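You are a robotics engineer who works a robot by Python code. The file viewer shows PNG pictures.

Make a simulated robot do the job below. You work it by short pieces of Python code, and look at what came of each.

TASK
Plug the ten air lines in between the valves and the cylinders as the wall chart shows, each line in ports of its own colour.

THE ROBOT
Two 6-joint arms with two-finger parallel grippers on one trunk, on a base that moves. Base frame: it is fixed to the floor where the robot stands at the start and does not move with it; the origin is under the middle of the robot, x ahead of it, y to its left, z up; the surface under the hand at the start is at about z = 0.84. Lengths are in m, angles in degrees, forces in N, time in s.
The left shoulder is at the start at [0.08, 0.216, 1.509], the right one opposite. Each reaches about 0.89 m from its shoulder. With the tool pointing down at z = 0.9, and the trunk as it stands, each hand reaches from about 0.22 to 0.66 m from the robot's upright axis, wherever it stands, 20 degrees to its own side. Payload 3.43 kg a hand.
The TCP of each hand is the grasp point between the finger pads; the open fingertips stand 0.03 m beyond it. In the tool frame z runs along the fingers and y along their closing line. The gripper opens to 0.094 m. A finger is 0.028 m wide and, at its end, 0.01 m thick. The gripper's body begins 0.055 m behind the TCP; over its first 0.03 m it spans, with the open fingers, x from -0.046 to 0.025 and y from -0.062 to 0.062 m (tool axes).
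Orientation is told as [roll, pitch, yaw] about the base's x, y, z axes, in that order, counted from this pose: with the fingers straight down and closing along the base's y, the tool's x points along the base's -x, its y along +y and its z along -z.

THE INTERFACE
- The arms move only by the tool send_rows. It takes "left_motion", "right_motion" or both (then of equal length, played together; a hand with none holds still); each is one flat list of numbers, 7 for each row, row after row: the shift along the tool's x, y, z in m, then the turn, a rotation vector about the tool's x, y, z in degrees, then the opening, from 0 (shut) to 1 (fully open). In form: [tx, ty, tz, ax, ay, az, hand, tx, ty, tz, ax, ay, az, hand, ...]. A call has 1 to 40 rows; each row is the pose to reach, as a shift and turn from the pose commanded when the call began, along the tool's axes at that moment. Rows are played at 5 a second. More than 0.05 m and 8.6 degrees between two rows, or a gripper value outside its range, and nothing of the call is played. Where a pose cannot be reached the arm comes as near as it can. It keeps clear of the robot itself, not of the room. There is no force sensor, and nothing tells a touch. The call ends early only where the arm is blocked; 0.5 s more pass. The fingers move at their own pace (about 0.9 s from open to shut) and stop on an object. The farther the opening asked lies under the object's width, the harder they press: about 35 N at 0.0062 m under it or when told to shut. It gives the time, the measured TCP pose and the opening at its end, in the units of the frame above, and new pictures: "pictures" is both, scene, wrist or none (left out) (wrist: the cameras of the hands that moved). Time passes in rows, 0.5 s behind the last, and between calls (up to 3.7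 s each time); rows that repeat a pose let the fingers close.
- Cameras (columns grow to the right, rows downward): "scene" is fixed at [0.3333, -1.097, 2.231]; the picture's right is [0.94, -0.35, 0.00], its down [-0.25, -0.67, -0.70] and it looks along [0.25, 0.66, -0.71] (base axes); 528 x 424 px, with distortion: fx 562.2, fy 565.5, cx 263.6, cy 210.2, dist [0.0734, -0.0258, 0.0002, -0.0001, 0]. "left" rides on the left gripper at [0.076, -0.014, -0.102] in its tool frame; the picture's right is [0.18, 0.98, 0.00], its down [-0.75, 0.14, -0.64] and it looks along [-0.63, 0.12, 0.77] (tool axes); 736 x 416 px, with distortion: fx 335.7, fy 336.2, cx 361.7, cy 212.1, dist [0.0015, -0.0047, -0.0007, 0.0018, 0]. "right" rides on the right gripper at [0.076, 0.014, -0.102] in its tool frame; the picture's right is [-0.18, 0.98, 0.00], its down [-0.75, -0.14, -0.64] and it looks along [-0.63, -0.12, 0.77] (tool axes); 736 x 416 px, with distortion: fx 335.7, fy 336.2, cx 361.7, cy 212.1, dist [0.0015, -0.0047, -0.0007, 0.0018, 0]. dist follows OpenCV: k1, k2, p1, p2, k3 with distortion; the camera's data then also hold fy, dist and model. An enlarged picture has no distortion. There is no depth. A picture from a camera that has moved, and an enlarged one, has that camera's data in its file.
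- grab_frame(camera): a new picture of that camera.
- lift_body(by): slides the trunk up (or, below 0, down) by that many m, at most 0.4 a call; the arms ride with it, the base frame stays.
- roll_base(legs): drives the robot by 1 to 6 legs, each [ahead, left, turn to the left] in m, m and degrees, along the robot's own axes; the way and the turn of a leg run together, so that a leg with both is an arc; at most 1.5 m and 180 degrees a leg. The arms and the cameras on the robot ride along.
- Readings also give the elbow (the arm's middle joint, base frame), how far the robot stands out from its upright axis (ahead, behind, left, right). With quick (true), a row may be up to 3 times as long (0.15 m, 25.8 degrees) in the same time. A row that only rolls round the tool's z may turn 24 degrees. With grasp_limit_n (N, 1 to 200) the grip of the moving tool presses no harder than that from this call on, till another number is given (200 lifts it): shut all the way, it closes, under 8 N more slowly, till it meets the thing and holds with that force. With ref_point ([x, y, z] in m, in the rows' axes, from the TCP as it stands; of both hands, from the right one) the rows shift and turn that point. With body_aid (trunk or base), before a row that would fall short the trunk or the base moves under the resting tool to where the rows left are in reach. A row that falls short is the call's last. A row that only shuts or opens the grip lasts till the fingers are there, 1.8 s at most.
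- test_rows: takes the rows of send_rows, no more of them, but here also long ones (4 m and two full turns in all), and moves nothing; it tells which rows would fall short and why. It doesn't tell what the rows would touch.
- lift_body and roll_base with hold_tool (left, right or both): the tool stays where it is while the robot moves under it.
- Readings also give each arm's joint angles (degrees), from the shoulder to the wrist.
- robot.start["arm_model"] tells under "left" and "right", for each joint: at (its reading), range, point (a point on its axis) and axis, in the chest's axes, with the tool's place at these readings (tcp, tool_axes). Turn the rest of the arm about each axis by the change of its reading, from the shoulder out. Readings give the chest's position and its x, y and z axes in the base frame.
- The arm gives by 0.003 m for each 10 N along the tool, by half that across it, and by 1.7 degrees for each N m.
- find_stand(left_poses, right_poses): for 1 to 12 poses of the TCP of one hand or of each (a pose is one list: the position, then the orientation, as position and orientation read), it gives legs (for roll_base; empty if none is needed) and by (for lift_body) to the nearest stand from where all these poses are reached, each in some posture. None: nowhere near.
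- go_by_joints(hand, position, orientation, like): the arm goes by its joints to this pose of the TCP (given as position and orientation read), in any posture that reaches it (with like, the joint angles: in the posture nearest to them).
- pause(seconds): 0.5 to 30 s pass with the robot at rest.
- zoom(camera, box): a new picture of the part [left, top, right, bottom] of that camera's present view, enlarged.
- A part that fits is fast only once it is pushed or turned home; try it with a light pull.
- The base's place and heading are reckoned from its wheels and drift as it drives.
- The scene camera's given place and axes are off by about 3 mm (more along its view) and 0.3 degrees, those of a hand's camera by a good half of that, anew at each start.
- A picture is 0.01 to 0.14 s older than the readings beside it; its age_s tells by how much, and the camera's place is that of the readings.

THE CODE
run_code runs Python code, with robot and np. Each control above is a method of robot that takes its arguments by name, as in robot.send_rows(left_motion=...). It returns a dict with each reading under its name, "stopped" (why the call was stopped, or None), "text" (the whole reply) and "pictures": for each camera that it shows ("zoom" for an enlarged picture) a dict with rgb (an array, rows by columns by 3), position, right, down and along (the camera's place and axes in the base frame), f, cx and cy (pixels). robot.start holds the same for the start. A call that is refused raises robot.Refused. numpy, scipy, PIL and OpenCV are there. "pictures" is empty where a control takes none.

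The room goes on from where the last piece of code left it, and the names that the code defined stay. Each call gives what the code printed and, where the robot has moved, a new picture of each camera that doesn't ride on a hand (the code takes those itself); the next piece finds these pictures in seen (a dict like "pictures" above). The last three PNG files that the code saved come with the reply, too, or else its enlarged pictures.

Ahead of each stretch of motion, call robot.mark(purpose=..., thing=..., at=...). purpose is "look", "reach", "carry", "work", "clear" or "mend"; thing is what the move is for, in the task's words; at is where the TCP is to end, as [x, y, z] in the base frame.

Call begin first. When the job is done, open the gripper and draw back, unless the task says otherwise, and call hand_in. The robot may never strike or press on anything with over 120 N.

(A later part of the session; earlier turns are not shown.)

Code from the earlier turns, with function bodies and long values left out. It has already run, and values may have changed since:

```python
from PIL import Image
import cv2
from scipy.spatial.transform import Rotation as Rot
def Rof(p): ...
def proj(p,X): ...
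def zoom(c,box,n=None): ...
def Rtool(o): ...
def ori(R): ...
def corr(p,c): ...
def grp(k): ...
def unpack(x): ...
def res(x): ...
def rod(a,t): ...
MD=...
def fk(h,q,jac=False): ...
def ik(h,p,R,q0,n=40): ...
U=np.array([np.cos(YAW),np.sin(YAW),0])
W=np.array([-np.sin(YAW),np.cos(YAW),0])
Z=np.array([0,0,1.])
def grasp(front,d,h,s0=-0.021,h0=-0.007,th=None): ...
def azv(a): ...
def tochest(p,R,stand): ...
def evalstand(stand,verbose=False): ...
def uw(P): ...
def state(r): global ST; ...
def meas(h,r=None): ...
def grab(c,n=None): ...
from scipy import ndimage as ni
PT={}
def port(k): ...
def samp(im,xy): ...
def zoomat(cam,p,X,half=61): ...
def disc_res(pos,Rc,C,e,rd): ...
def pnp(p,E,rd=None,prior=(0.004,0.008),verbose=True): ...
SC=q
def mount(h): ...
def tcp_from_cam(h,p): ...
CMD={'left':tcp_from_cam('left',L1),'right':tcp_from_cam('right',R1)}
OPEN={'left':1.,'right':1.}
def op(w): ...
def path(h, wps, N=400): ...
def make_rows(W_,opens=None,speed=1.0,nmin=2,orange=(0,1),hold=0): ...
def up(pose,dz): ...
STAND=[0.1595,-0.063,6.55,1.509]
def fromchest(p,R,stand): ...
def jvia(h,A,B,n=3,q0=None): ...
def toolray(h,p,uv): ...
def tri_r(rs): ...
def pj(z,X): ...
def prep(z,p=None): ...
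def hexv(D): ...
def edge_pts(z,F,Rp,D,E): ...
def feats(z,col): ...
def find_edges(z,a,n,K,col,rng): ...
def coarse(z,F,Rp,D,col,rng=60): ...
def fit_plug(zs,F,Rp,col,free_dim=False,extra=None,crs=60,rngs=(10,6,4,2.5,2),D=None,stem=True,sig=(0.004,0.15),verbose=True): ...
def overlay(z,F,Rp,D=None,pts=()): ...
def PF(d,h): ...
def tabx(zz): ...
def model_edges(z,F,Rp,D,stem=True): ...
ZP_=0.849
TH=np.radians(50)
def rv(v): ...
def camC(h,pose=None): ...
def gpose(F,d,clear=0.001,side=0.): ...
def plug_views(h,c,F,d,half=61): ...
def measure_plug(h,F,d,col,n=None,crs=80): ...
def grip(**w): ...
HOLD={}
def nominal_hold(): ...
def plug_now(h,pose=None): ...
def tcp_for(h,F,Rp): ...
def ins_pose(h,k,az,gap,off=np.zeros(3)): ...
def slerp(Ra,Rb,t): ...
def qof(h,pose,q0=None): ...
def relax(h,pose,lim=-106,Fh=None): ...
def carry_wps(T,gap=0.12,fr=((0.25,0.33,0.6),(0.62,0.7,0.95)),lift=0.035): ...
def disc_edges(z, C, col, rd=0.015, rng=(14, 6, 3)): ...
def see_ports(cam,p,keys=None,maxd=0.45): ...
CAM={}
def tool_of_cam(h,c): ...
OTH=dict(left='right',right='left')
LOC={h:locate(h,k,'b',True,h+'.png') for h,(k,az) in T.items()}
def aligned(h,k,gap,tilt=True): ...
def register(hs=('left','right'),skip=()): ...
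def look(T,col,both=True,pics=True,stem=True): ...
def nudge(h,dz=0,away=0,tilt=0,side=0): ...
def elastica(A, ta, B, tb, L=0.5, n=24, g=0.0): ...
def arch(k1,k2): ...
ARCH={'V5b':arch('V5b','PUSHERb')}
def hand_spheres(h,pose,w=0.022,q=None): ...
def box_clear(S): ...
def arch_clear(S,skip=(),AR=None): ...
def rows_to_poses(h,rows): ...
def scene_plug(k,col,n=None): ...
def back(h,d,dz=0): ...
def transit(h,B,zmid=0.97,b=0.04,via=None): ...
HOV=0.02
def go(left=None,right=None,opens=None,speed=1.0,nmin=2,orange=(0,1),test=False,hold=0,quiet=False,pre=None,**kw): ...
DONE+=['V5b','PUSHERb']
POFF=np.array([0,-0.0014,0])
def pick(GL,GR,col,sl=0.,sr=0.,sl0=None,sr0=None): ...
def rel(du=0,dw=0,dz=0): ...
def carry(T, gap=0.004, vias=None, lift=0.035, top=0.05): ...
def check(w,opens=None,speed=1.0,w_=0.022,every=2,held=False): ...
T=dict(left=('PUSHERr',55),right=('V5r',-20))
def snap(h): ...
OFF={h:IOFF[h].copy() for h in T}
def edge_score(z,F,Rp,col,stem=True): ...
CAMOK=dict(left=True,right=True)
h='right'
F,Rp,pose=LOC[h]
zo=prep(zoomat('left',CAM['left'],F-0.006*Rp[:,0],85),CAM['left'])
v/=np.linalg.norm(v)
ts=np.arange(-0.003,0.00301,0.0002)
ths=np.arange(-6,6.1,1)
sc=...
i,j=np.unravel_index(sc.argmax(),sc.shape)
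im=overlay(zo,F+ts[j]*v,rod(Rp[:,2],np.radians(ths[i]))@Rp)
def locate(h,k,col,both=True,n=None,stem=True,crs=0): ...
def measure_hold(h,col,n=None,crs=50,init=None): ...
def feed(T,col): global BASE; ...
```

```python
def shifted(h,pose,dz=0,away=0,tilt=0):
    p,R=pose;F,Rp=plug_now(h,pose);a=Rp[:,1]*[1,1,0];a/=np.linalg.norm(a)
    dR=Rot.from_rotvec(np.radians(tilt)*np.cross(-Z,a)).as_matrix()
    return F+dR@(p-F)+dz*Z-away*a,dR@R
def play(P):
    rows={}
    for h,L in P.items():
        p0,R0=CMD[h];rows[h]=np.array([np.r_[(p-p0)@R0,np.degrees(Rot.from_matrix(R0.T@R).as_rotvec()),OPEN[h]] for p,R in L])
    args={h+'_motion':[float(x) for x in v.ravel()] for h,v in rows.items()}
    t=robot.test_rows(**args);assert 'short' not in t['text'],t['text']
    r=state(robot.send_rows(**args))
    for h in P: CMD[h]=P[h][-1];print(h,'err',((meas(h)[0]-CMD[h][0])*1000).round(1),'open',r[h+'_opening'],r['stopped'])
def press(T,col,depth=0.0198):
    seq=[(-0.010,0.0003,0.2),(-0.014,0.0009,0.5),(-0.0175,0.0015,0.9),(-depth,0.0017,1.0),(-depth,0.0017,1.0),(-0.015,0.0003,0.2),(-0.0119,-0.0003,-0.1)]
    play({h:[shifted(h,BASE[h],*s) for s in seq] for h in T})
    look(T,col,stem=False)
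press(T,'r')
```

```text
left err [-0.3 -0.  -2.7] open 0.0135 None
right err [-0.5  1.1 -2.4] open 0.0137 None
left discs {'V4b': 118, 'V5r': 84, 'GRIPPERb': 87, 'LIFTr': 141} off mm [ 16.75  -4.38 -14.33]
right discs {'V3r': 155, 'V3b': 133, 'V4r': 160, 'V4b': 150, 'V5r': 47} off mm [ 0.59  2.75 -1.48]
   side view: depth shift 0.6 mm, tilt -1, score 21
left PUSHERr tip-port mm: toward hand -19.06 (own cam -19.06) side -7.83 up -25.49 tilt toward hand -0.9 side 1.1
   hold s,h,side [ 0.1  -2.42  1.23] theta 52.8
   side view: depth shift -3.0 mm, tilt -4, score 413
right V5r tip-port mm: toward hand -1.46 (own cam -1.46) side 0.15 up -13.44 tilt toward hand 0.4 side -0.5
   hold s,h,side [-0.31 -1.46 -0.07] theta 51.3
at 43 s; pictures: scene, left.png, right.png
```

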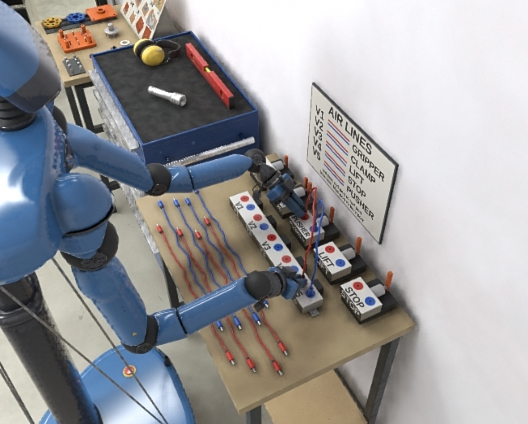

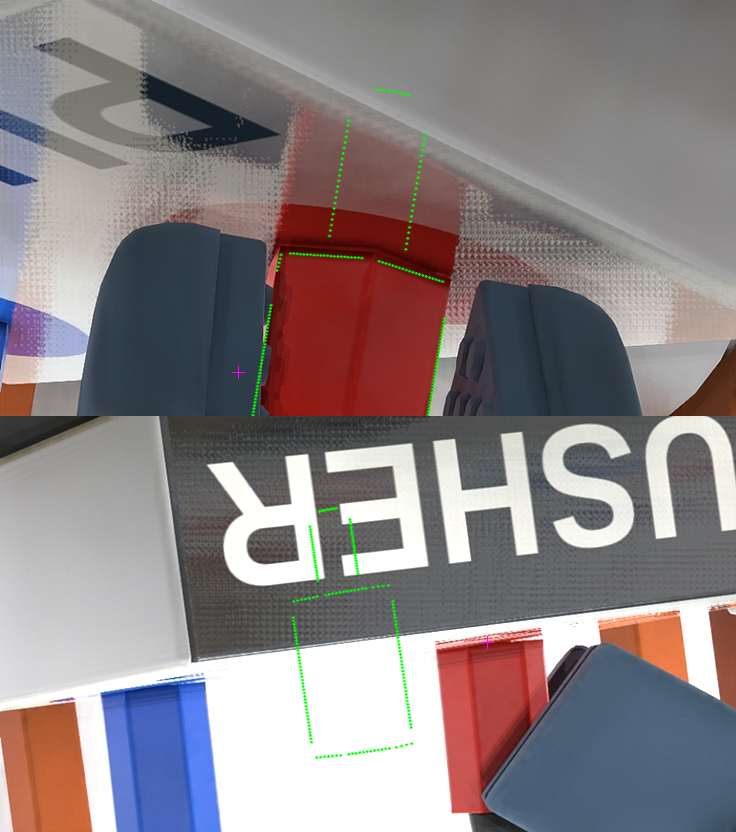

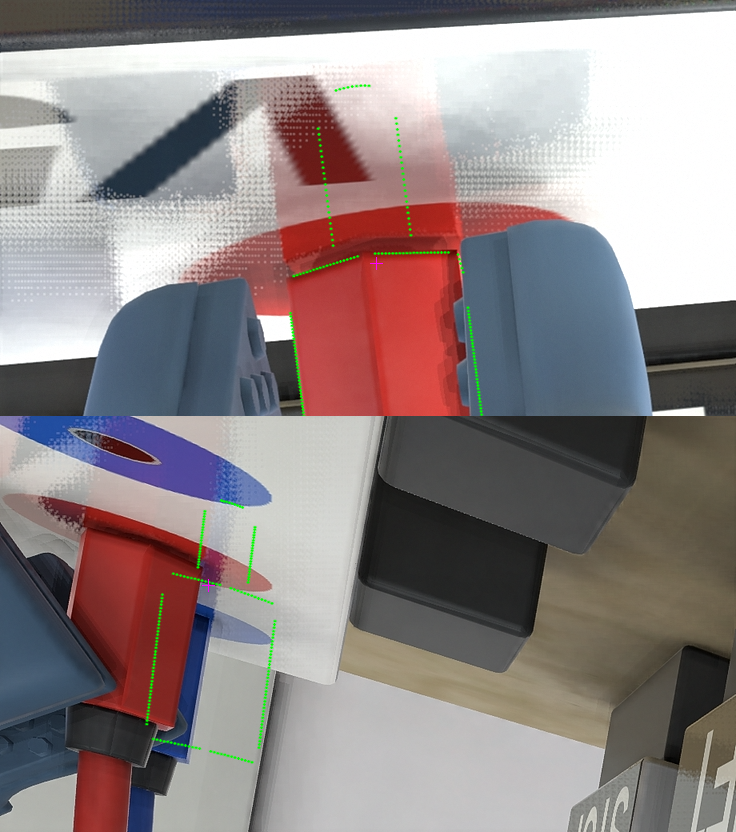

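```python
DONE+=['V5r','PUSHERr'];ARCH['V5r']=arch('V5r','PUSHERr')
def pnp_robust(c,E):
    import itertools
    ks=list(E);best=None
    if not ks: return c,0,[]
    subs=[ks]+([[a for a in ks if a!=k] for k in ks]+[[k] for k in ks] if len(ks)>1 else [])
    for sub in subs:
        q=pnp(c,{k:E[k][::2] for k in sub},0.015,prior=(0.002,0.003),verbose=False);Rq=Rof(q)
        rs={k:np.abs(disc_res(q['position'],Rq,port(k),E[k],0.015)) for k in ks};good=[k for k in ks if np.median(rs[k])<0.8]
        dp=np.linalg.norm(q['position']-c['position']);da=Rot.from_matrix(Rq.T@Rof(c)).magnitude()
        sc=sum((rs[k]<1).sum() for k in good)-300*max(0,dp/0.008-1)*5-300*max(0,da/0.03-1)*5
        if best is None or sc>best[0]: best=(sc,q,good)
        if len(good)==len(ks) and sc>0: break
    if best[0]<=0 or not best[2]: return c,0,[]
    return pnp(c,{k:E[k] for k in best[2]},0.015,prior=(0.002,0.003),verbose=False),best[0],best[2]
def register(hs=('left','right'),skip=()):
    for h in hs:
        c=camC(h);c['position']=c['position']+OFF[h];E=see_ports(h,c,[k for k in PT if k not in skip and k not in DONE])
        CAM[h],sc,good=pnp_robust(c,E);CAMOK[h]=sc>100;OFF[h]=tool_of_cam(h,CAM[h])[0]-CMD[h][0]
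        print(h,'discs',good,'dropped',[k for k in E if k not in good],'score',sc,'off mm',(OFF[h]*1e3).round(2))
HN=nominal_hold()
def nom_pose(k,az,gap=-0.014):
    Rp=PF(-Z,azv(az));R=Rp@HN[1].T;return port(k)+Z*(0.014+gap)-R@HN[0],R
def options(h,k,AR,azs=range(-105,106,15),stand=None):
    global STAND
    old=list(STAND)
    if stand: STAND[:]=stand
    s=''
    for az in azs:
        S,q,m=hand_spheres(h,nom_pose(k,az),0.021,MD[h]['at']);S2,_,_=hand_spheres(h,nom_pose(k,az,0.03),0.021,q)
        a=min(arch_clear(S,AR=AR)[0],arch_clear(S2,AR=AR)[0]);b=box_clear(S[20:])
        s+=' %d:[%s a%d b%d]'%(az,'ok' if m>3 else 'X',min(a,.2)*1e3,b*1e3)
    STAND[:]=old;print(h,k,s)
AR=dict(ARCH)
for st_ in (None,[0.19,-0.06,6.55,1.33]):
    print(st_)
    options('right','LIFTr',AR,range(-105,-29,15),st_);options('right','LIFTb',AR,range(-105,-29,15),st_)
    options('right','STOPr',AR,range(-90,-14,15),st_);options('right','STOPb',AR,range(-90,-14,15),st_)
    options('right','GRIPPERb',AR,range(-60,16,15),st_);options('right','GRIPPERr',AR,range(-60,16,15),st_)
    options('left','GRIPPERb',AR,range(45,106,15),st_);options('left','GRIPPERr',AR,range(45,106,15),st_)
    options('left','CLAMPr',AR,range(15,91,15),st_)
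```

```text
None
right LIFTr  -105:[X a63 b14] -90:[X a39 b18] -75:[X a13 b20] -60:[ok a-8 b43] -45:[ok a-17 b48] -30:[ok a-33 b48]
right LIFTb  -105:[X a88 b14] -90:[X a64 b18] -75:[X a39 b20] -60:[ok a16 b43] -45:[ok a-9 b54] -30:[ok a-24 b48]
right STOPr  -90:[X a115 b34] -75:[X a112 b52] -60:[X a91 b54] -45:[ok a66 b54] -30:[ok a42 b54] -15:[ok a21 b58]
right STOPb  -90:[X a154 b39] -75:[X a150 b63] -60:[X a147 b65] -45:[ok a124 b62] -30:[ok a99 b62] -15:[ok a76 b62]
right GRIPPERb  -60:[ok a-23 b43] -45:[ok a-2 b48] -30:[ok a22 b48] -15:[ok a46 b48] 0:[ok a66 b48] 15:[X a71 b48]
right GRIPPERr  -60:[X a20 b43] -45:[ok a38 b48] -30:[ok a62 b48] -15:[ok a86 b48] 0:[X a111 b48] 15:[X a131 b48]
left GRIPPERb  45:[ok a78 b48] 60:[ok a83 b43] 75:[X a87 b20] 90:[X a91 b18] 105:[X a87 b14]
left GRIPPERr  45:[ok a138 b54] 60:[ok a142 b43] 75:[X a146 b20] 90:[X a150 b18] 105:[X a146 b14]
left CLAMPr  15:[ok a200 b62] 30:[ok a200 b62] 45:[ok a200 b41] 60:[X a200 b23] 75:[X a200 b2] 90:[X a200 b-6]
[0.19, -0.06, 6.55, 1.33]
right LIFTr  -105:[X a56 b14] -90:[X a39 b18] -75:[ok a13 b20] -60:[ok a-8 b43] -45:[ok a-17 b48] -30:[ok a-33 b48]
right LIFTb  -105:[X a88 b14] -90:[X a64 b18] -75:[ok a39 b20] -60:[ok a16 b43] -45:[ok a-9 b54] -30:[ok a-24 b48]
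right STOPr  -90:[X a115 b34] -75:[X a112 b52] -60:[ok a91 b54] -45:[ok a66 b54] -30:[ok a42 b54] -15:[ok a21 b58]
right STOPb  -90:[X a154 b39] -75:[X a150 b63] -60:[ok a147 b65] -45:[ok a124 b62] -30:[ok a99 b62] -15:[ok a76 b62]
right GRIPPERb  -60:[ok a-23 b43] -45:[ok a-2 b48] -30:[ok a22 b48] -15:[ok a46 b48] 0:[ok a66 b48] 15:[ok a71 b48]
right GRIPPERr  -60:[ok a20 b43] -45:[ok a38 b48] -30:[ok a62 b48] -15:[ok a86 b48] 0:[ok a111 b48] 15:[X a131 b48]
left GRIPPERb  45:[ok a78 b48] 60:[ok a83 b43] 75:[ok a87 b20] 90:[X a91 b18] 105:[X a87 b14]
left GRIPPERr  45:[ok a138 b54] 60:[ok a142 b43] 75:[ok a146 b20] 90:[X a150 b18] 105:[X a146 b14]
left CLAMPr  15:[ok a200 b62] 30:[ok a200 b62] 45:[ok a200 b41] 60:[ok a200 b23] 75:[X a200 b2] 90:[X a200 b-6]
at 43 s; pictures: none, as the robot has not moved
```

```python
DIM=dict(R=0.00747,Lb=0.02598,rs=0.00299,Ls=0.01374)
def gaps(F,d,col,n=None,p=None,cam='scene'):
    # top view of the table around a plug, at hose height
    z=prep(zoomat(cam,p or SC,F-0.02*d,44 if cam=='scene' else 150),p or SC)
    s=np.arange(0.03,-0.07,-0.00025);t=np.arange(-0.05,0.05,0.00025);TT,SS=np.meshgrid(t,s)
    X=F+SS[...,None]*d+TT[...,None]*U;X[...,2]=0.8455;uv=pj(z,X.reshape(-1,3)).reshape(*SS.shape,2).astype(np.float32)
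    im=cv2.remap(np.asarray(z['rgb']),uv[...,0],uv[...,1],cv2.INTER_LINEAR);f=im.astype(float)
    o=(f[...,2]-f[...,0]>70)&(f[...,2]-f[...,1]>50) if col=='r' else (f[...,0]-f[...,1]>70)
    for s_ in (-0.016,-0.023,-0.03):
        i=np.argmin(abs(s-s_));lab,k=ni.label(o[i]);print('  s',s_,'hose centres (mm along u):',[round(float(t[lab==j+1].mean()*1e3),1) for j in range(k) if (lab==j+1).sum()>10])
    return im
GL=scene_plug('L3','r');GR=scene_plug('R3','r')
Image.fromarray(np.hstack([gaps(GL[0],W,'r'),gaps(GR[0],-W,'r')])).save('a.png')
zoom('scene',[190,150,380,340],'c.png');
GL=(GL[0]+POFF,W.copy());GR=(GR[0]+POFF*1.5,-W)
w=dict(left=transit('left',gpose(*GL,HOV)),right=transit('right',gpose(*GR,HOV),via=[rel(-0.02,0.02),rel(-0.02,0)]))
check(w)
```

```text
fit n [55] of [75] rms 0.41 
L3 [0.6049 0.2047 0.849 ] [-0.1477  0.2196  0.849 ] 0.009655754647600854
fit n [66] of [90] rms 0.29 
R3 [ 0.667  -0.3517  0.849 ] [-0.1484 -0.3402  0.849 ] 0.0010852986172973586
  s -0.016 hose centres (mm along u): [-21.7, 28.0]
  s -0.023 hose centres (mm along u): [-20.9, 29.0]
  s -0.03 hose centres (mm along u): [-20.4, 28.8]
  s -0.016 hose centres (mm along u): []
  s -0.023 hose centres (mm along u): []
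  s -0.03 hose centres (mm along u): []
 0 | l m 49 box  22 arch  13 V5r | r m 42 box  20 arch  15 V5r | hands 231
 2 | l m 44 box  37 arch  37 V5r | r m 35 box  41 arch  30 V5b | hands 256
 4 | l m 37 box  36 arch  60 V5r | r m 30 box  56 arch  47 V5b | hands 271
 6 | l m 29 box  44 arch  87 V5r | r m 26 box  71 arch  62 V5b | hands 285
 8 | l m 20 box  60 arch 118 V5r | r m 24 box  83 arch  76 V5b | hands 290
10 | l m 13 box  57 arch 151 V5r | r m 20 box  88 arch  92 V5b | hands 302
12 | l m 10 box  54 arch 172 V5r | r m 16 box  84 arch 111 V5b | hands 282
14 | l m  9 box  51 arch 189 V5r | r m 13 box  75 arch 118 V5b | hands 247
16 | l m  6 box  58 arch 208 V5r | r m 10 box  68 arch 106 V5b | hands 205
18 | l m  5 box  62 arch 225 V5r | r m  7 box  64 arch  92 V5b | hands 168
20 | l m  4 box  53 arch 227 V5r | r m  8 box  55 arch  85 V5b | hands 147
22 | l m  2 box  34 arch 211 V5r | r m 10 box  34 arch  82 V5b | hands 140
23 | l m  1 box  23 arch 204 V5r | r m 12 box  23 arch  81 V5b | hands 139
at 43 s; pictures: a.png, c.png
```

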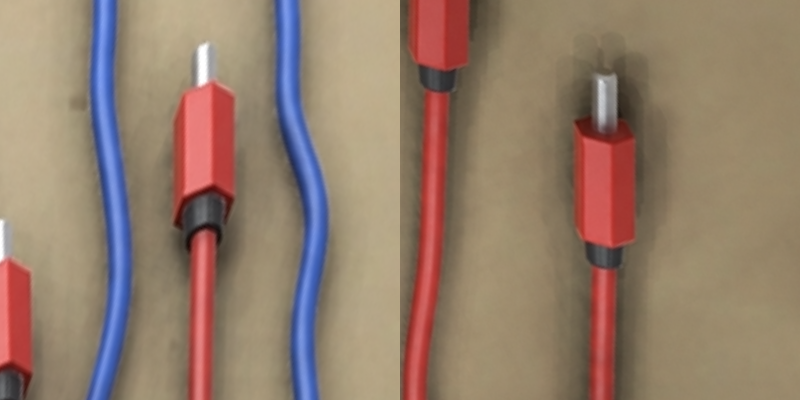

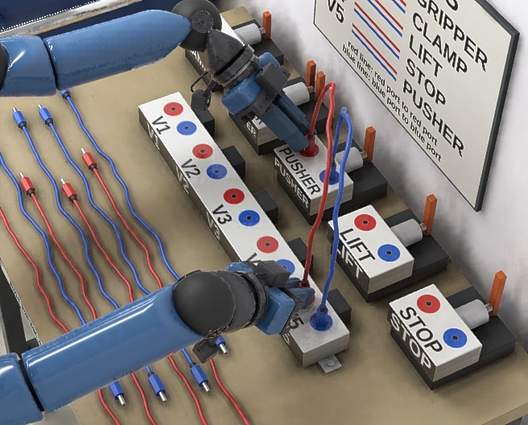

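```python
w=dict(left=transit('left',gpose(*GL,HOV,0.001)),right=transit('right',gpose(*GR,HOV),via=[rel(-0.02,0.02),rel(-0.02,0)]))
robot.mark(purpose='reach',thing='red air line for V1 to GRIPPER',at=[float(x) for x in gpose(*GL)[0]])
r=go(**w,pre=dict(left=0.021,right=0.021),speed=0.9)
def measure_plug(h,F,d,col,n=None,crs=80):
    c=camC(h);zs=plug_views(h,c,F,d)
    ex=lambda F,R:np.r_[(F[2]-ZP_)/1.5e-3,R[2,0]/0.01,R[2,2]/0.02]
    F,Rp,_=fit_plug(zs,F,PF(d,Z),col,None,ex,crs=crs,rngs=(14,10,6,4,2.5,2))
    if n: Image.fromarray(overlay(zs[0],F,Rp)).save(n)
    print(h,'plug',F,'d',Rp[:,0],'h',Rp[:,1]);d=Rp[:,0]*[1,1,0]
    return F,d/np.linalg.norm(d)
print(GL[0],GR[0])
GL=measure_plug('left',*GL,'r','left.png');GR=measure_plug('right',*GR,'r','right.png')
zoom('scene',[190,150,380,340],'c.png');
```

```text
left n 27 err [-2.1 -1.1 -1.4] [-0.2  0.1  0.1] open 0.0204 trunk 0.135
right n 27 err [-0.5  1.8 -1. ] [ 0.2 -0.1 -0.2] open 0.0207 trunk 0.135
[0.6049 0.2033 0.849 ] [ 0.667  -0.3538  0.849 ]
fit n [184, 147] of [251, 286] rms 0.18 
left plug [0.6063 0.2047 0.8502] d [-0.1114  0.9938  0.0036] h [ 0.0154 -0.0019  0.9999]
fit n [200, 170] of [254, 286] rms 0.32 
right plug [ 0.6679 -0.3536  0.85  ] d [ 0.1094 -0.9938  0.0179] h [-0.0516  0.0123  0.9986]
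at 49 s; pictures: scene, left.png, right.png, c.png
```

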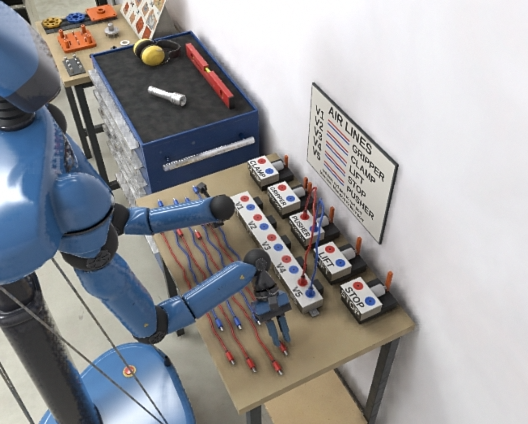

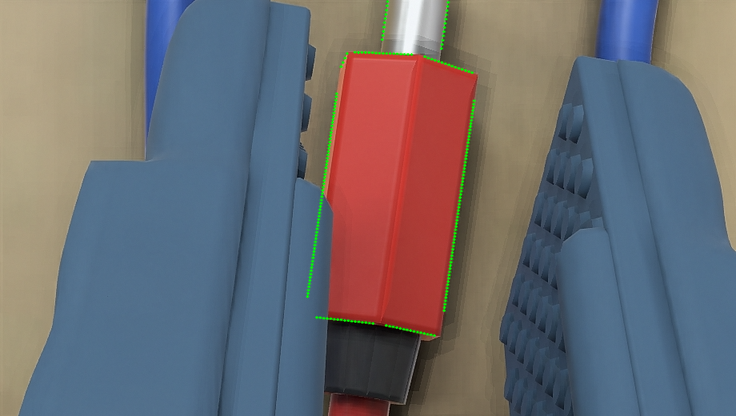

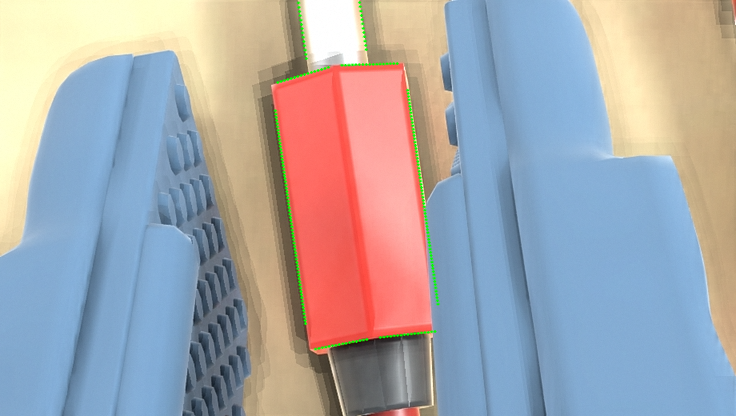

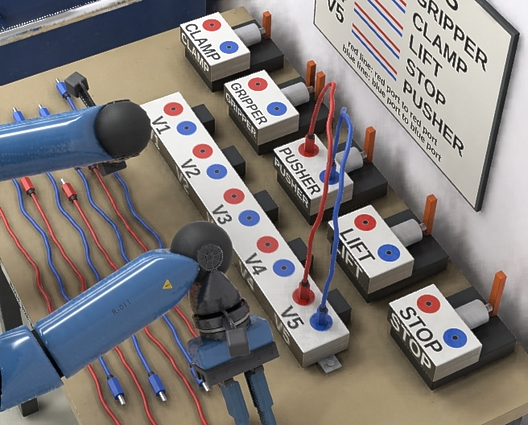

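```python
PICKH={}
def pick(GL,GR,col,sl=0.,sr=0.,sl0=None,sr0=None):
    w=dict(left=[gpose(*GL,0.007,sl if sl0 is None else sl0),gpose(*GL,0.0004,sl)],right=[gpose(*GR,0.007,sr if sr0 is None else sr0),gpose(*GR,0.0002,sr)])
    rows=make_rows(w,None,1.0,4)
    rows={h:np.vstack([v,v[-1],np.r_[v[-1,:6],0]]) for h,v in rows.items()}
    args={h+'_motion':[float(x) for x in v.ravel()] for h,v in rows.items()}
    t=robot.test_rows(**args);assert 'short' not in t['text'],t['text']
    r=state(robot.send_rows(**args))
    for h in w:
        CMD[h]=w[h][-1];OPEN[h]=0.;print(h,'open',r[h+'_opening'],'err',((meas(h)[0]-CMD[h][0])*1000).round(1),r['stopped'])
        PICKH[h]=measure_hold(h,col,h+'.png',init=nominal_hold())
pick(GL,GR,'r',0.002,0)
T=dict(left=('V1r',30),right=('GRIPPERr',-35))
w=carry(T,vias=dict(left=[((-0.125,0.235,0.925),0.3),((-0.08,0.25,0.96),0.65),((-0.02,0.235,0.955),0.95)],right=[((-0.14,-0.2,0.935),0.3),((-0.075,-0.01,0.98),0.65),((0.065,0.14,0.985),0.95)]))
check(w,held=True,speed=0.9)
```

```text
left open 0.0137 err [-0.5 -1.4  0.9] None
fit n [152, 109] of [276, 313] rms 0.24 
left held: offset s,h,side mm [-0.12 -0.75  0.75] theta 50.29 yaw 1.46 roll 1.91
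right open 0.0135 err [-0.4  1.   0.3] None
fit n [157, 129] of [278, 315] rms 0.22 
right held: offset s,h,side mm [-1.13  0.78 -0.16] theta 51.34 yaw -0.08 roll -0.41
 0 | l m  4 box  14 arch 212 V5r | r m 12 box  14 arch  79 V5b | hands 137 | span 487 hose 143 V5b
 2 | l m  4 box  40 arch 225 V5r | r m  8 box  41 arch  81 V5b | hands 134 | span 475 hose 141 V5b
 4 | l m  5 box  55 arch 238 V5r | r m  6 box  59 arch  89 V5b | hands 138 | span 450 hose 141 V5b
 6 | l m  7 box  67 arch 255 V5r | r m  7 box  74 arch 109 V5r | hands 151 | span 409 hose 139 V5b
 8 | l m  9 box  76 arch 272 V5r | r m  8 box  88 arch 121 V5r | hands 165 | span 365 hose 134 V5r
10 | l m  8 box  85 arch 287 V5r | r m  9 box 103 arch 120 V5r | hands 178 | span 320 hose 138 V5r
12 | l m  7 box  83 arch 291 V5r | r m 12 box 100 arch 131 V5r | hands 187 | span 273 hose 156 V5r
14 | l m  9 box  79 arch 281 V5r | r m 19 box  96 arch 137 V5r | hands 171 | span 224 hose 182 V5r
16 | l m 15 box  72 arch 268 V5r | r m 29 box  91 arch 132 V5r | hands 130 | span 178 hose 163 V5r
18 | l m 23 box  68 arch 255 V5r | r m 39 box  91 arch 113 V5r | hands 99 | span 145 hose 135 V5r
20 | l m 30 box  65 arch 243 V5r | r m 49 box  71 arch  87 V5r | hands 83 | span 128 hose 124 V5r
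22 | l m 36 box  57 arch 232 V5r | r m 58 box  58 arch  68 V5r | hands 74 | span 125 hose 132 V5r
24 | l m 43 box  33 arch 220 V5r | r m 52 box  34 arch  58 V5r | hands 67 | span 133 hose 146 V5r
26 | l m 48 box   3 arch 219 V5r | r m 44 box   3 arch  55 V5r | hands 68 | span 134 hose 146 V5r
at 51 s; pictures: scene, left.png, right.png
```

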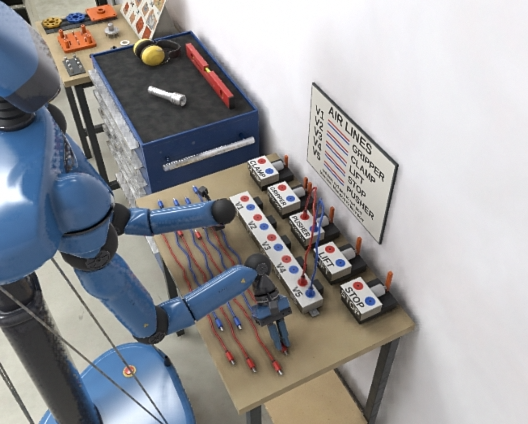

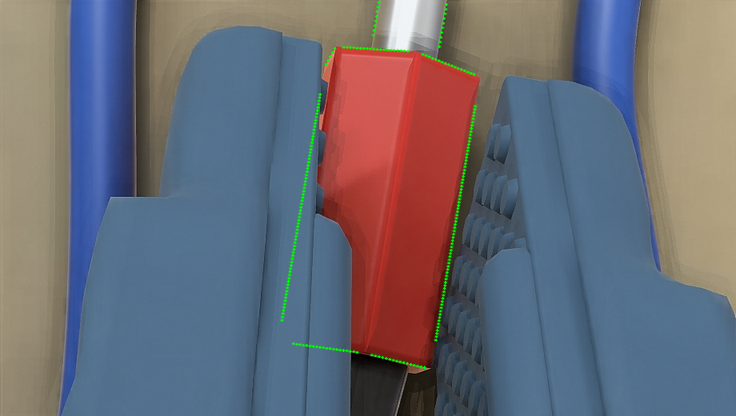

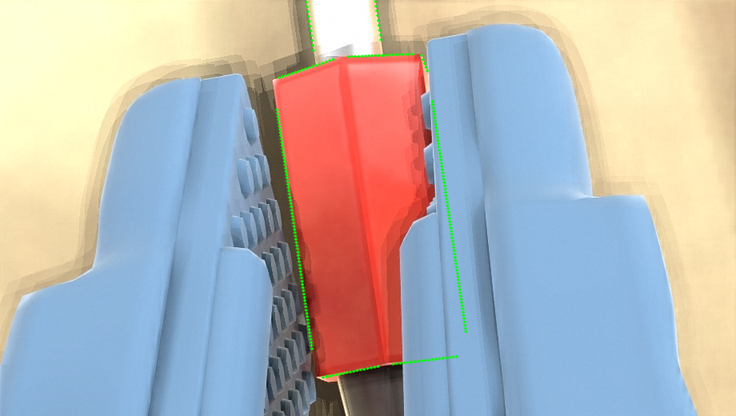

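```python
def locate(h,k,col,both=True,n=None,stem=True,crs=0,minscore=2500):
    pose=tool_of_cam(h,CAM[h]);F,Rp=plug_now(h,pose);zs=plug_views(h,CAM[h],F,Rp[:,0]);R=pose[1];Q0=Rp.copy();Fp=F.copy()
    if both:
        o=OTH[h];uv=proj(CAM[o],F)[0]
        if CAMOK[o] and 0<uv[0]<736 and 0<uv[1]<416 and (F-CAM[o]['position'])@CAM[o]['along']>0.05: zs.append(prep(zoomat(o,CAM[o],F-0.006*Rp[:,0],61 if 130<uv[0]<600 else 85),CAM[o]))
    ex=lambda F,Q:np.r_[R[:,1]@Q[:,0]/0.03,R[:,1]@Q[:,1]/0.02,Q[:,0]@Q0[:,1]/0.03]
    F1,R1_,_=fit_plug(zs[:2],F,Rp,col,None,ex,crs=crs,rngs=(12,8,5,3,2),stem=stem,verbose=False)
    v=F1-CAM[h]['position'];v/=np.linalg.norm(v);side=False
    if len(zs)>2:
        ts=np.arange(-0.003,0.00301,0.0003);ths=np.arange(-4,4.1,1)
        sc=np.array([[max(edge_score(zs[2],F1+t*v+dz*Z,rod(R1_[:,2],np.radians(a))@R1_,col,stem) for dz in (-3e-4,3e-4)) for t in ts] for a in ths])
        i,j=np.unravel_index(sc.argmax(),sc.shape);Fs=F1+ts[j]*v;Rs=rod(R1_[:,2],np.radians(ths[i]))@R1_
        print('   side view: depth shift %.1f mm, tilt %d, score %d'%(ts[j]*1e3,ths[i],sc.max()))
        if sc.max()>minscore:
            ex2=lambda F,Q:np.r_[ex(F,Q),(F-Fs)@v/1e-4,Q[:,0]@Rs[:,1]/0.004];side=True
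            F,Rp,_=fit_plug(zs+[zs[2]],Fs,Rs,col,None,ex2,crs=0,rngs=(4,3,2),stem=stem,verbose=False)
    if not side:
        ex2=lambda F,Q:np.r_[ex(F,Q),(F-Fp)@v/2e-5,Q[:,0]@Q0[:,1]/0.001]
        F,Rp,_=fit_plug(zs[:2],F1,R1_,col,None,ex2,crs=0,rngs=(6,4,3),stem=stem,verbose=False)
    tip=F+0.014*Rp[:,0];e=tip-port(k);a=Rp[:,1]*[1,1,0];a/=np.linalg.norm(a);s=np.cross(Z,a);e1=F1+0.014*R1_[:,0]-port(k);e2=Fp+0.014*Q0[:,0]-port(k)
    print(h,k,'tip-port mm: toward hand %.2f (own cam %.2f, earlier grip %.2f) side %.2f up %.2f'%(e@a*1e3,e1@a*1e3,e2@a*1e3,e@s*1e3,e[2]*1e3),'tilt toward hand %.1f side %.1f'%(np.degrees(Rp[:,0]@a),np.degrees(Rp[:,0]@s)))
    if n:
        ims=[overlay(z,F,Rp,pts=[port(k)]) for z in zs[1:]];Image.fromarray(np.vstack(ims)).save(n)
    return F,Rp,pose
IOFF=dict(left=np.array([-.0007,-.0003,.0003]),right=np.array([0,.002,-.0003]))
w=carry(T,vias=dict(left=[((-0.125,0.235,0.925),0.3),((-0.08,0.25,0.96),0.65),((-0.02,0.235,0.955),0.95)],right=[((-0.14,-0.2,0.935),0.3),((-0.075,-0.01,0.98),0.65),((0.065,0.14,0.985),0.95)]))
robot.mark(purpose='carry',thing='red air line from V1 to GRIPPER',at=[float(x) for x in w['left'][-1][0]])
r=go(**w,speed=0.9)
OFF={h:IOFF[h].copy() for h in T}
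look(T,'r')
zoom('scene',[170,90,380,300],'c.png');
```

```text
left n 27 err [-1.  -0.4 -1.8] [-0.1 -0.2 -0.2] open 0.0137 trunk 0.135
right n 27 err [-0.7  1.8 -0.7] [ 0.  -0.2  0.1] open 0.0135 trunk 0.135
left discs ['V1b', 'V2r', 'V2b', 'V3r', 'V3b', 'V4r'] dropped ['V1r'] score 893 off mm [ 1.21 -0.12 -0.6 ]
right discs ['CLAMPr', 'CLAMPb', 'GRIPPERr', 'GRIPPERb'] dropped [] score 601 off mm [-0.19  3.03 -0.16]
left V1r tip-port mm: toward hand -1.63 (own cam -1.22, earlier grip -1.65) side -0.94 up 3.09 tilt toward hand 0.0 side -0.3
   hold s,h,side [-0.13 -0.74  0.85] theta 50.3
   side view: depth shift 2.1 mm, tilt 2, score 1646
right GRIPPERr tip-port mm: toward hand -0.74 (own cam -0.64, earlier grip -0.73) side -0.71 up 4.34 tilt toward hand -0.3 side 0.5
   hold s,h,side [-1.21  0.77 -0.2 ] theta 51.4
at 58 s; pictures: scene, left.png, right.png, c.png
```

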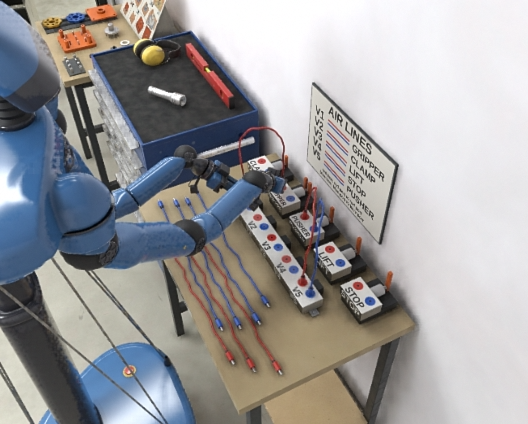

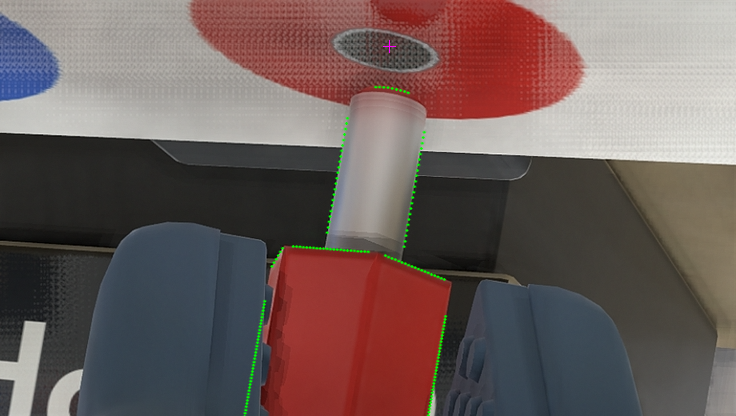

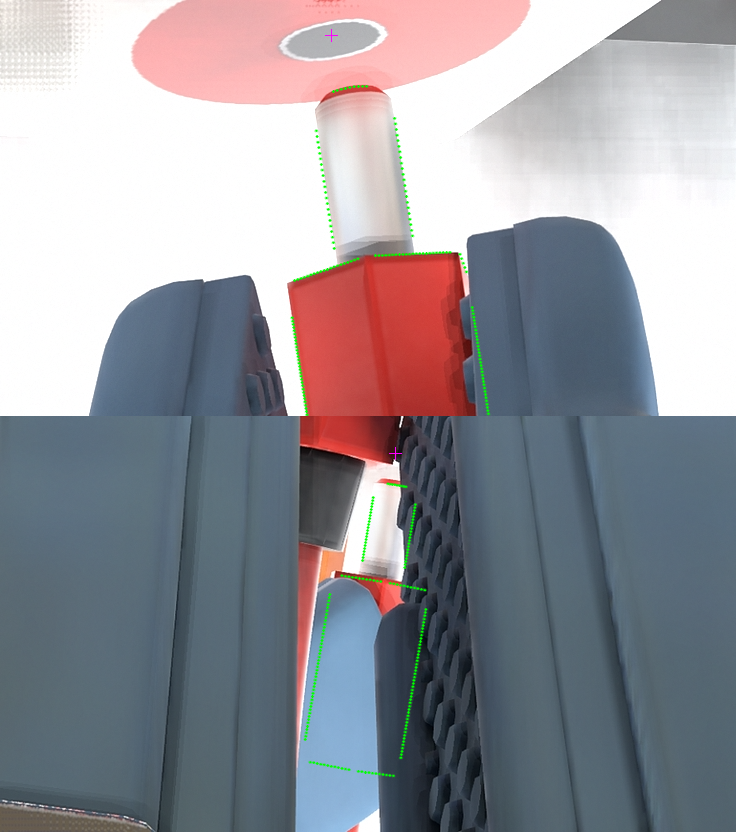

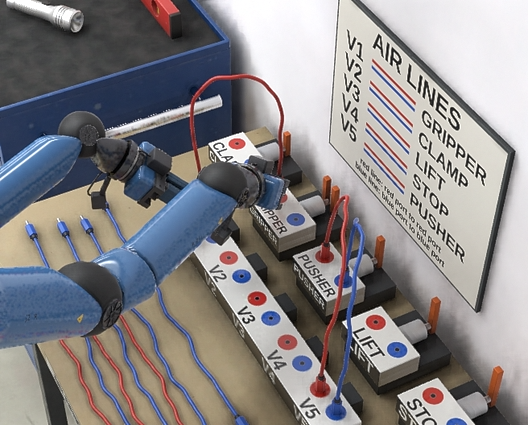

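```python
c=CAM['left'];E=see_ports('left',c,[k for k in PT if k not in DONE])
print({k:(len(e),round(float(np.median(np.abs(disc_res(c['position'],Rof(c),port(k),e,0.015)))),2)) for k,e in E.items()})
q=pnp(c,E,0.015,prior=(0.002,0.003))
z=prep(zoomat('left',c,port('V1r')),c);im=np.ascontiguousarray(z['rgb']).copy()
a=np.linspace(0,2*np.pi,80)
for p in pj(z,port('V1r')+0.015*np.c_[np.cos(a),np.sin(a),0*a]): cv2.circle(im,(int(round(p[0])),int(round(p[1]))),1,(0,255,0),-1)
for e in E['V1r']: cv2.circle(im,(int(round(e[0]*z['f']+z['cx'])),int(round(e[1]*z['f']+z['cy']))),0,(255,255,0),-1)
Image.fromarray(im).save('a.png')
F,Rp,_=LOC['right'];z=prep(zoomat('left',c,F+0.005*Rp[:,0]),c);im=overlay(z,F,Rp)
Image.fromarray(np.hstack([im[90:330,270:460],np.asarray(z['rgb'])[90:330,270:460]])).resize((1140,720),Image.LANCZOS).save('b.png')
```

```text
{'V1r': (147, 1.67), 'V1b': (160, 0.36), 'V2r': (157, 0.37), 'V2b': (160, 0.29), 'V3r': (160, 0.16), 'V3b': (160, 0.14), 'V4r': (129, 0.15)}
dpos [-0.0006  0.0003  0.0003] drot(base) [0.0219 0.0407 0.0615] rd 0.015
{'V1r': 0.34, 'V1b': 0.36, 'V2r': 0.33, 'V2b': 0.3, 'V3r': 0.14, 'V3b': 0.14, 'V4r': 0.18}
at 58 s; pictures: a.png, b.png
```

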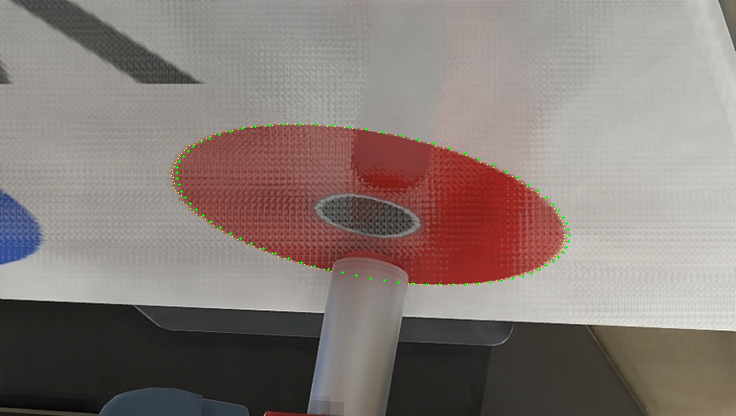

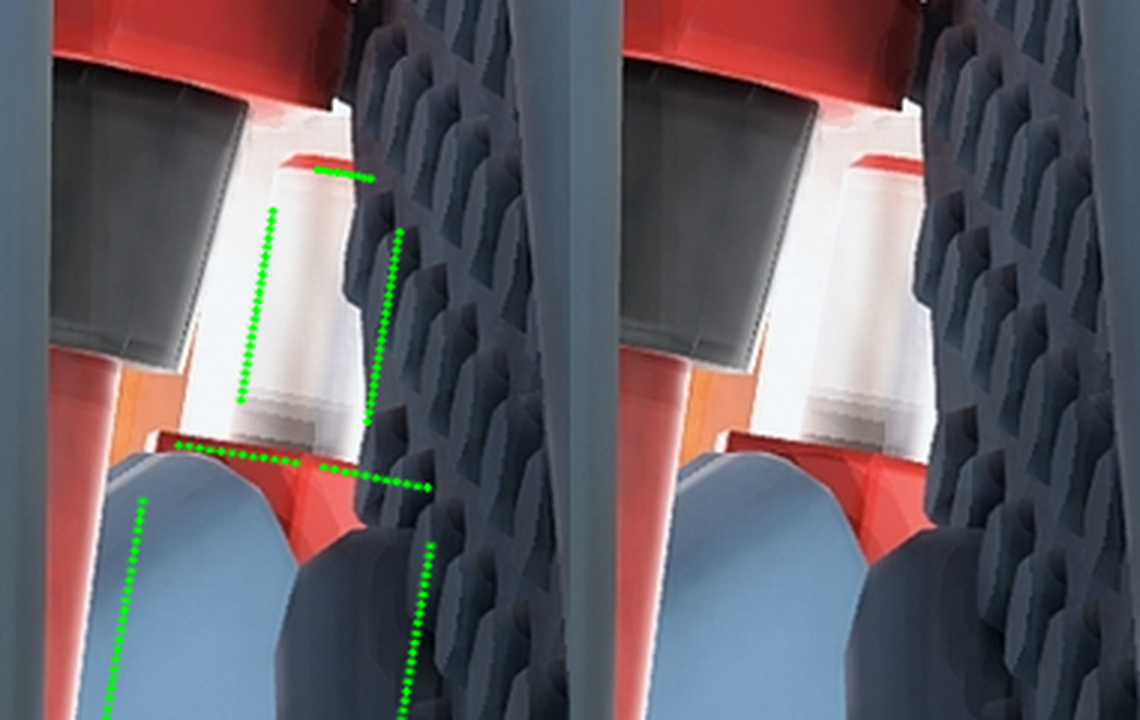

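```python
def register(hs=('left','right'),skip=()):
    for h in hs:
        c=camC(h);c['position']=c['position']+OFF[h];ks=[k for k in PT if k not in skip and k not in DONE];E=see_ports(h,c,ks)
        q,sc,good=pnp_robust(c,E)
        if sc>0:
            E=see_ports(h,q,ks);near=[k for k,e in E.items() if np.median(np.abs(disc_res(q['position'],Rof(q),port(k),e,0.015)))<4]
            if near:
                q2=pnp(q,{k:E[k] for k in near},0.015,prior=(0.002,0.003),verbose=False)
                md={k:float(np.median(np.abs(disc_res(q2['position'],Rof(q2),port(k),E[k],0.015)))) for k in near}
                if max(md.values())<0.9: q=q2;good=near
        CAM[h]=q;CAMOK[h]=sc>100;OFF[h]=tool_of_cam(h,CAM[h])[0]-CMD[h][0]
        print(h,'discs',good,'dropped',[k for k in E if k not in good],'score',sc,'off mm',(OFF[h]*1e3).round(2))
look(T,'r',pics=False)
```

```text
left discs ['V1r', 'V1b', 'V2r', 'V2b', 'V3r', 'V3b', 'V4r'] dropped [] score 987 off mm [ 0.7   0.28 -0.38]
right discs ['CLAMPr', 'CLAMPb', 'GRIPPERr', 'GRIPPERb'] dropped [] score 598 off mm [-0.17  3.02 -0.17]
left V1r tip-port mm: toward hand -0.95 (own cam -0.60, earlier grip -0.96) side -1.12 up 3.29 tilt toward hand 0.1 side -0.3
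   hold s,h,side [-0.13 -0.73  0.85] theta 50.3
   side view: depth shift 0.3 mm, tilt 0, score 1668
right GRIPPERr tip-port mm: toward hand -0.75 (own cam -0.65, earlier grip -0.76) side -0.69 up 4.34 tilt toward hand -0.3 side 0.4
   hold s,h,side [-1.21  0.77 -0.21] theta 51.4
at 58 s; pictures: 501_zoom.png, 502_zoom.png, 503_zoom.png
```

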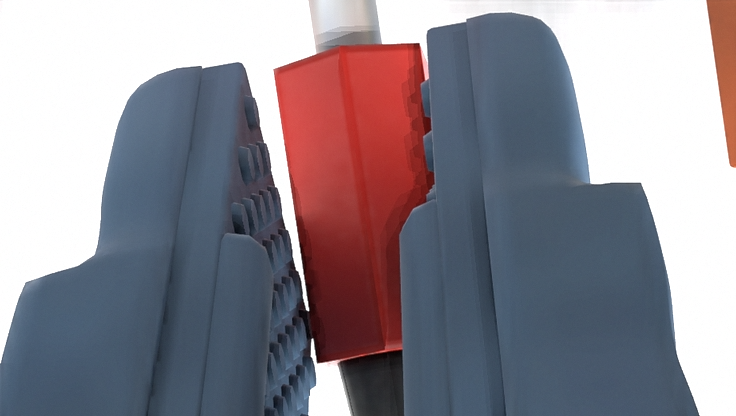

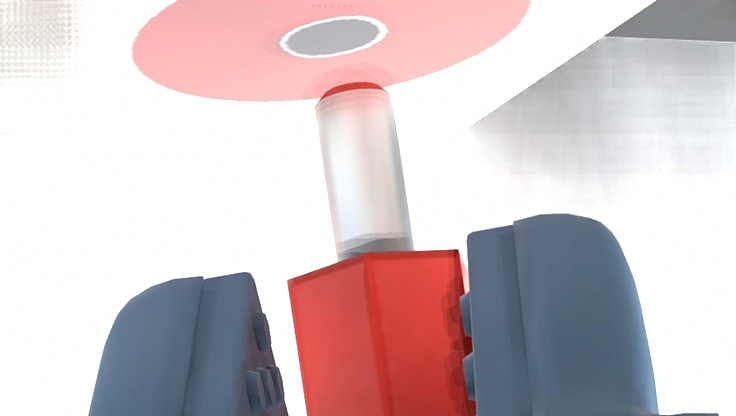

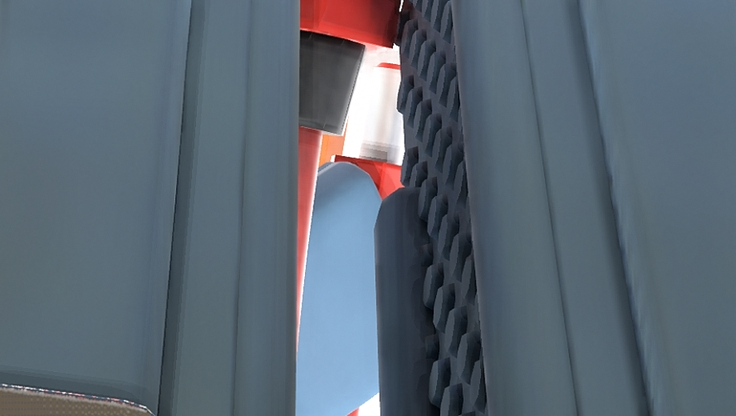

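```python
def status(T,col,pic=True):
    register(list(T));ims=[]
    for h,(k,az) in T.items():
        pose=tool_of_cam(h,CAM[h]);F,Rp=plug_now(h,pose);e=F+0.014*Rp[:,0]-port(k);a=Rp[:,1]*[1,1,0];a/=np.linalg.norm(a);s=np.cross(Z,a)
        print(h,k,'tip (if no slip) toward %.2f side %.2f up %.2f'%(e@a*1e3,e@s*1e3,e[2]*1e3),'tilt %.1f %.1f'%(np.degrees(Rp[:,0]@a),np.degrees(Rp[:,0]@s)))
        z=prep(zoomat(h,CAM[h],F-0.004*Rp[:,0],80),CAM[h]);ims.append(overlay(z,F,Rp,pts=[port(k)])[:,130:610])
    Image.fromarray(np.hstack(ims)).save('st.png')
def feed(T,col):
    global BASE
    BASE={h:aligned(h,k,0.0) for h,(k,az) in T.items()}
    robot.mark(purpose='work',thing='press the %s line home in %s and %s'%('red' if col=='r' else 'blue',T['left'][0][:-1],T['right'][0][:-1]),at=[float(x) for x in up(BASE['left'],-0.014)[0]])
    r=go(**{h:[up(BASE[h],0.002),up(BASE[h],-0.0055)] for h in T},nmin=5)
    status(T,col)
def press(T,col,depth=0.0198):
    seq=[(-0.010,0.0003,0.2),(-0.014,0.0009,0.5),(-0.0175,0.0015,0.9),(-depth,0.0017,1.0),(-depth,0.0017,1.0),(-0.015,0.0003,0.2),(-0.0119,-0.0003,-0.1)]
    play({h:[shifted(h,BASE[h],*s) for s in seq] for h in T})
    status(T,col)
feed(T,'r')
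```

```text
left n 5 err [1.  0.8 0.3] [-0.3 -0.3 -0.3] open 0.0137 trunk 0.135
right n 5 err [0.1 1.  1.8] [ 0.1 -0.3  0. ] open 0.0135 trunk 0.135
left discs ['V1r', 'V1b', 'V2r', 'V2b', 'V3r', 'V3b'] dropped [] score 864 off mm [0.74 0.41 1.46]
right discs ['CLAMPr', 'CLAMPb', 'GRIPPERr', 'GRIPPERb'] dropped [] score 596 off mm [-0.36  3.08  2.14]
left V1r tip (if no slip) toward -0.09 side -0.01 up -3.60 tilt -0.1 0.2
right GRIPPERr tip (if no slip) toward -0.02 side -0.13 up -3.12 tilt -0.2 0.0
at 59 s; pictures: scene, st.png
```

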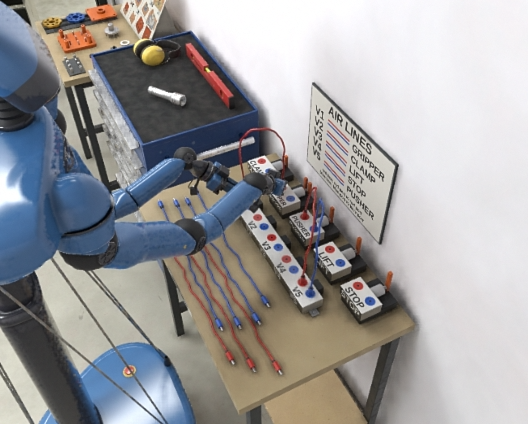

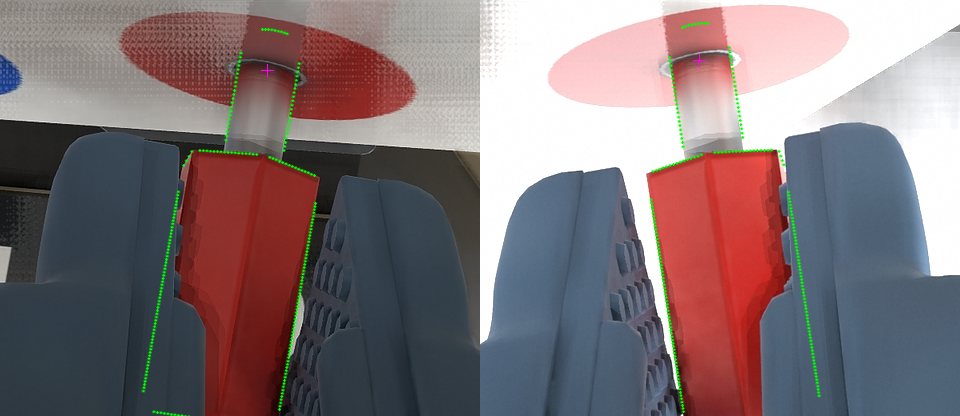

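```python
press(T,'r')
GL=scene_plug('L2','b');GR=scene_plug('R2','b')
Image.fromarray(np.hstack([gaps(GL[0],W,'b'),gaps(GR[0],-W,'b')])).save('a.png')
```

```text
left err [ 1.  -0.7 -3.5] open 0.0137 None
right err [-0.5  1.   0.7] open 0.0135 None
left discs ['V1r', 'V1b', 'V2r', 'V2b', 'V3r'] dropped [] score 648 off mm [ 1.95 -0.28 -1.78]
right discs ['CLAMPr', 'CLAMPb', 'GRIPPERr', 'GRIPPERb'] dropped [] score 529 off mm [0.73 3.5  1.72]
left V1r tip (if no slip) toward -0.80 side 0.15 up -13.48 tilt 0.3 0.3
right GRIPPERr tip (if no slip) toward -0.81 side 0.10 up -9.96 tilt -0.2 -0.3
fit n [25] of [73] rms 0.37 
L2 [0.6106 0.3756 0.849 ] [-0.1229  0.3889  0.849 ] 0.050836307683991014
fit n [53] of [81] rms 0.19 
R2 [ 0.6763 -0.186   0.849 ] [-0.1206 -0.1766  0.849 ] 0.027670537630700785
  s -0.016 hose centres (mm along u): []
  s -0.023 hose centres (mm along u): []
  s -0.03 hose centres (mm along u): []
  s -0.016 hose centres (mm along u): []
  s -0.023 hose centres (mm along u): []
  s -0.03 hose centres (mm along u): []
at 61 s; pictures: scene, st.png, a.png
```

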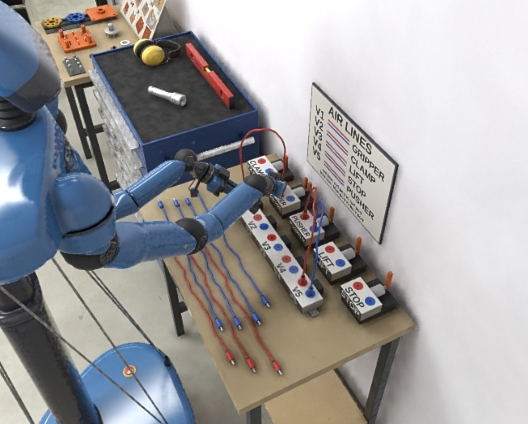

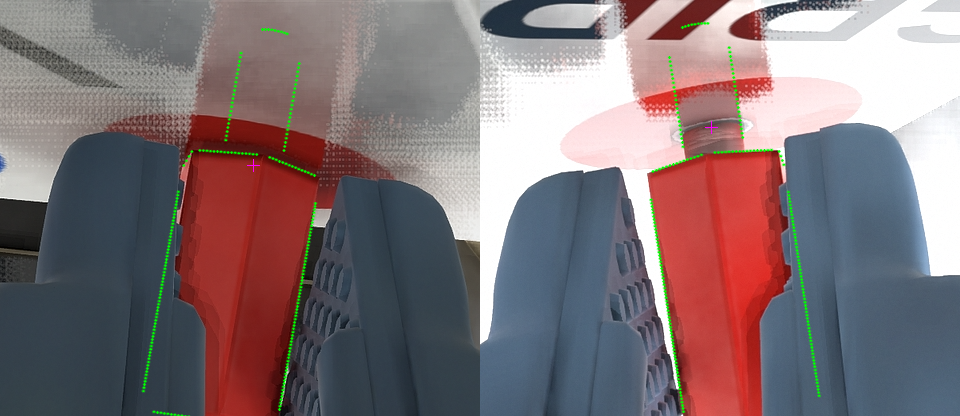

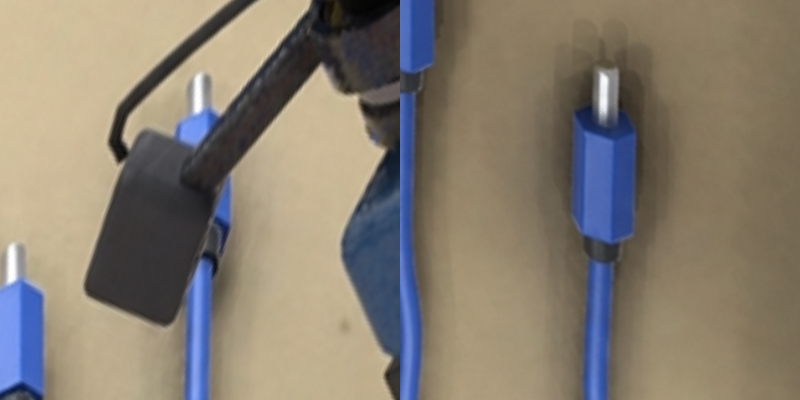

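```python
def repress(h,depth):
    seq=[(-0.016,0.0010,0.6),(-0.0195,0.0016,1.0),(-depth,0.0019,1.2),(-depth,0.0019,1.2),(-0.016,0.0003,0.2),(-0.0119,-0.0003,-0.1)]
    play({h:[shifted(h,BASE[h],*s) for s in seq]})
repress('right',0.022)
status(T,'r')
```

```text
right err [-0.4  0.6 -3.8] open 0.0135 None
left discs ['V1r', 'V1b', 'V2r', 'V2b', 'V3r'] dropped [] score 641 off mm [ 1.07  0.15 -1.63]
right discs ['CLAMPr', 'CLAMPb', 'GRIPPERb'] dropped [] score 320 off mm [ 0.68  3.17 -1.71]
left V1r tip (if no slip) toward 0.20 side 0.17 up -13.35 tilt 0.3 0.2
right GRIPPERr tip (if no slip) toward -0.59 side 0.39 up -13.36 tilt -0.3 0.0
at 63 s; pictures: scene, st.png
```

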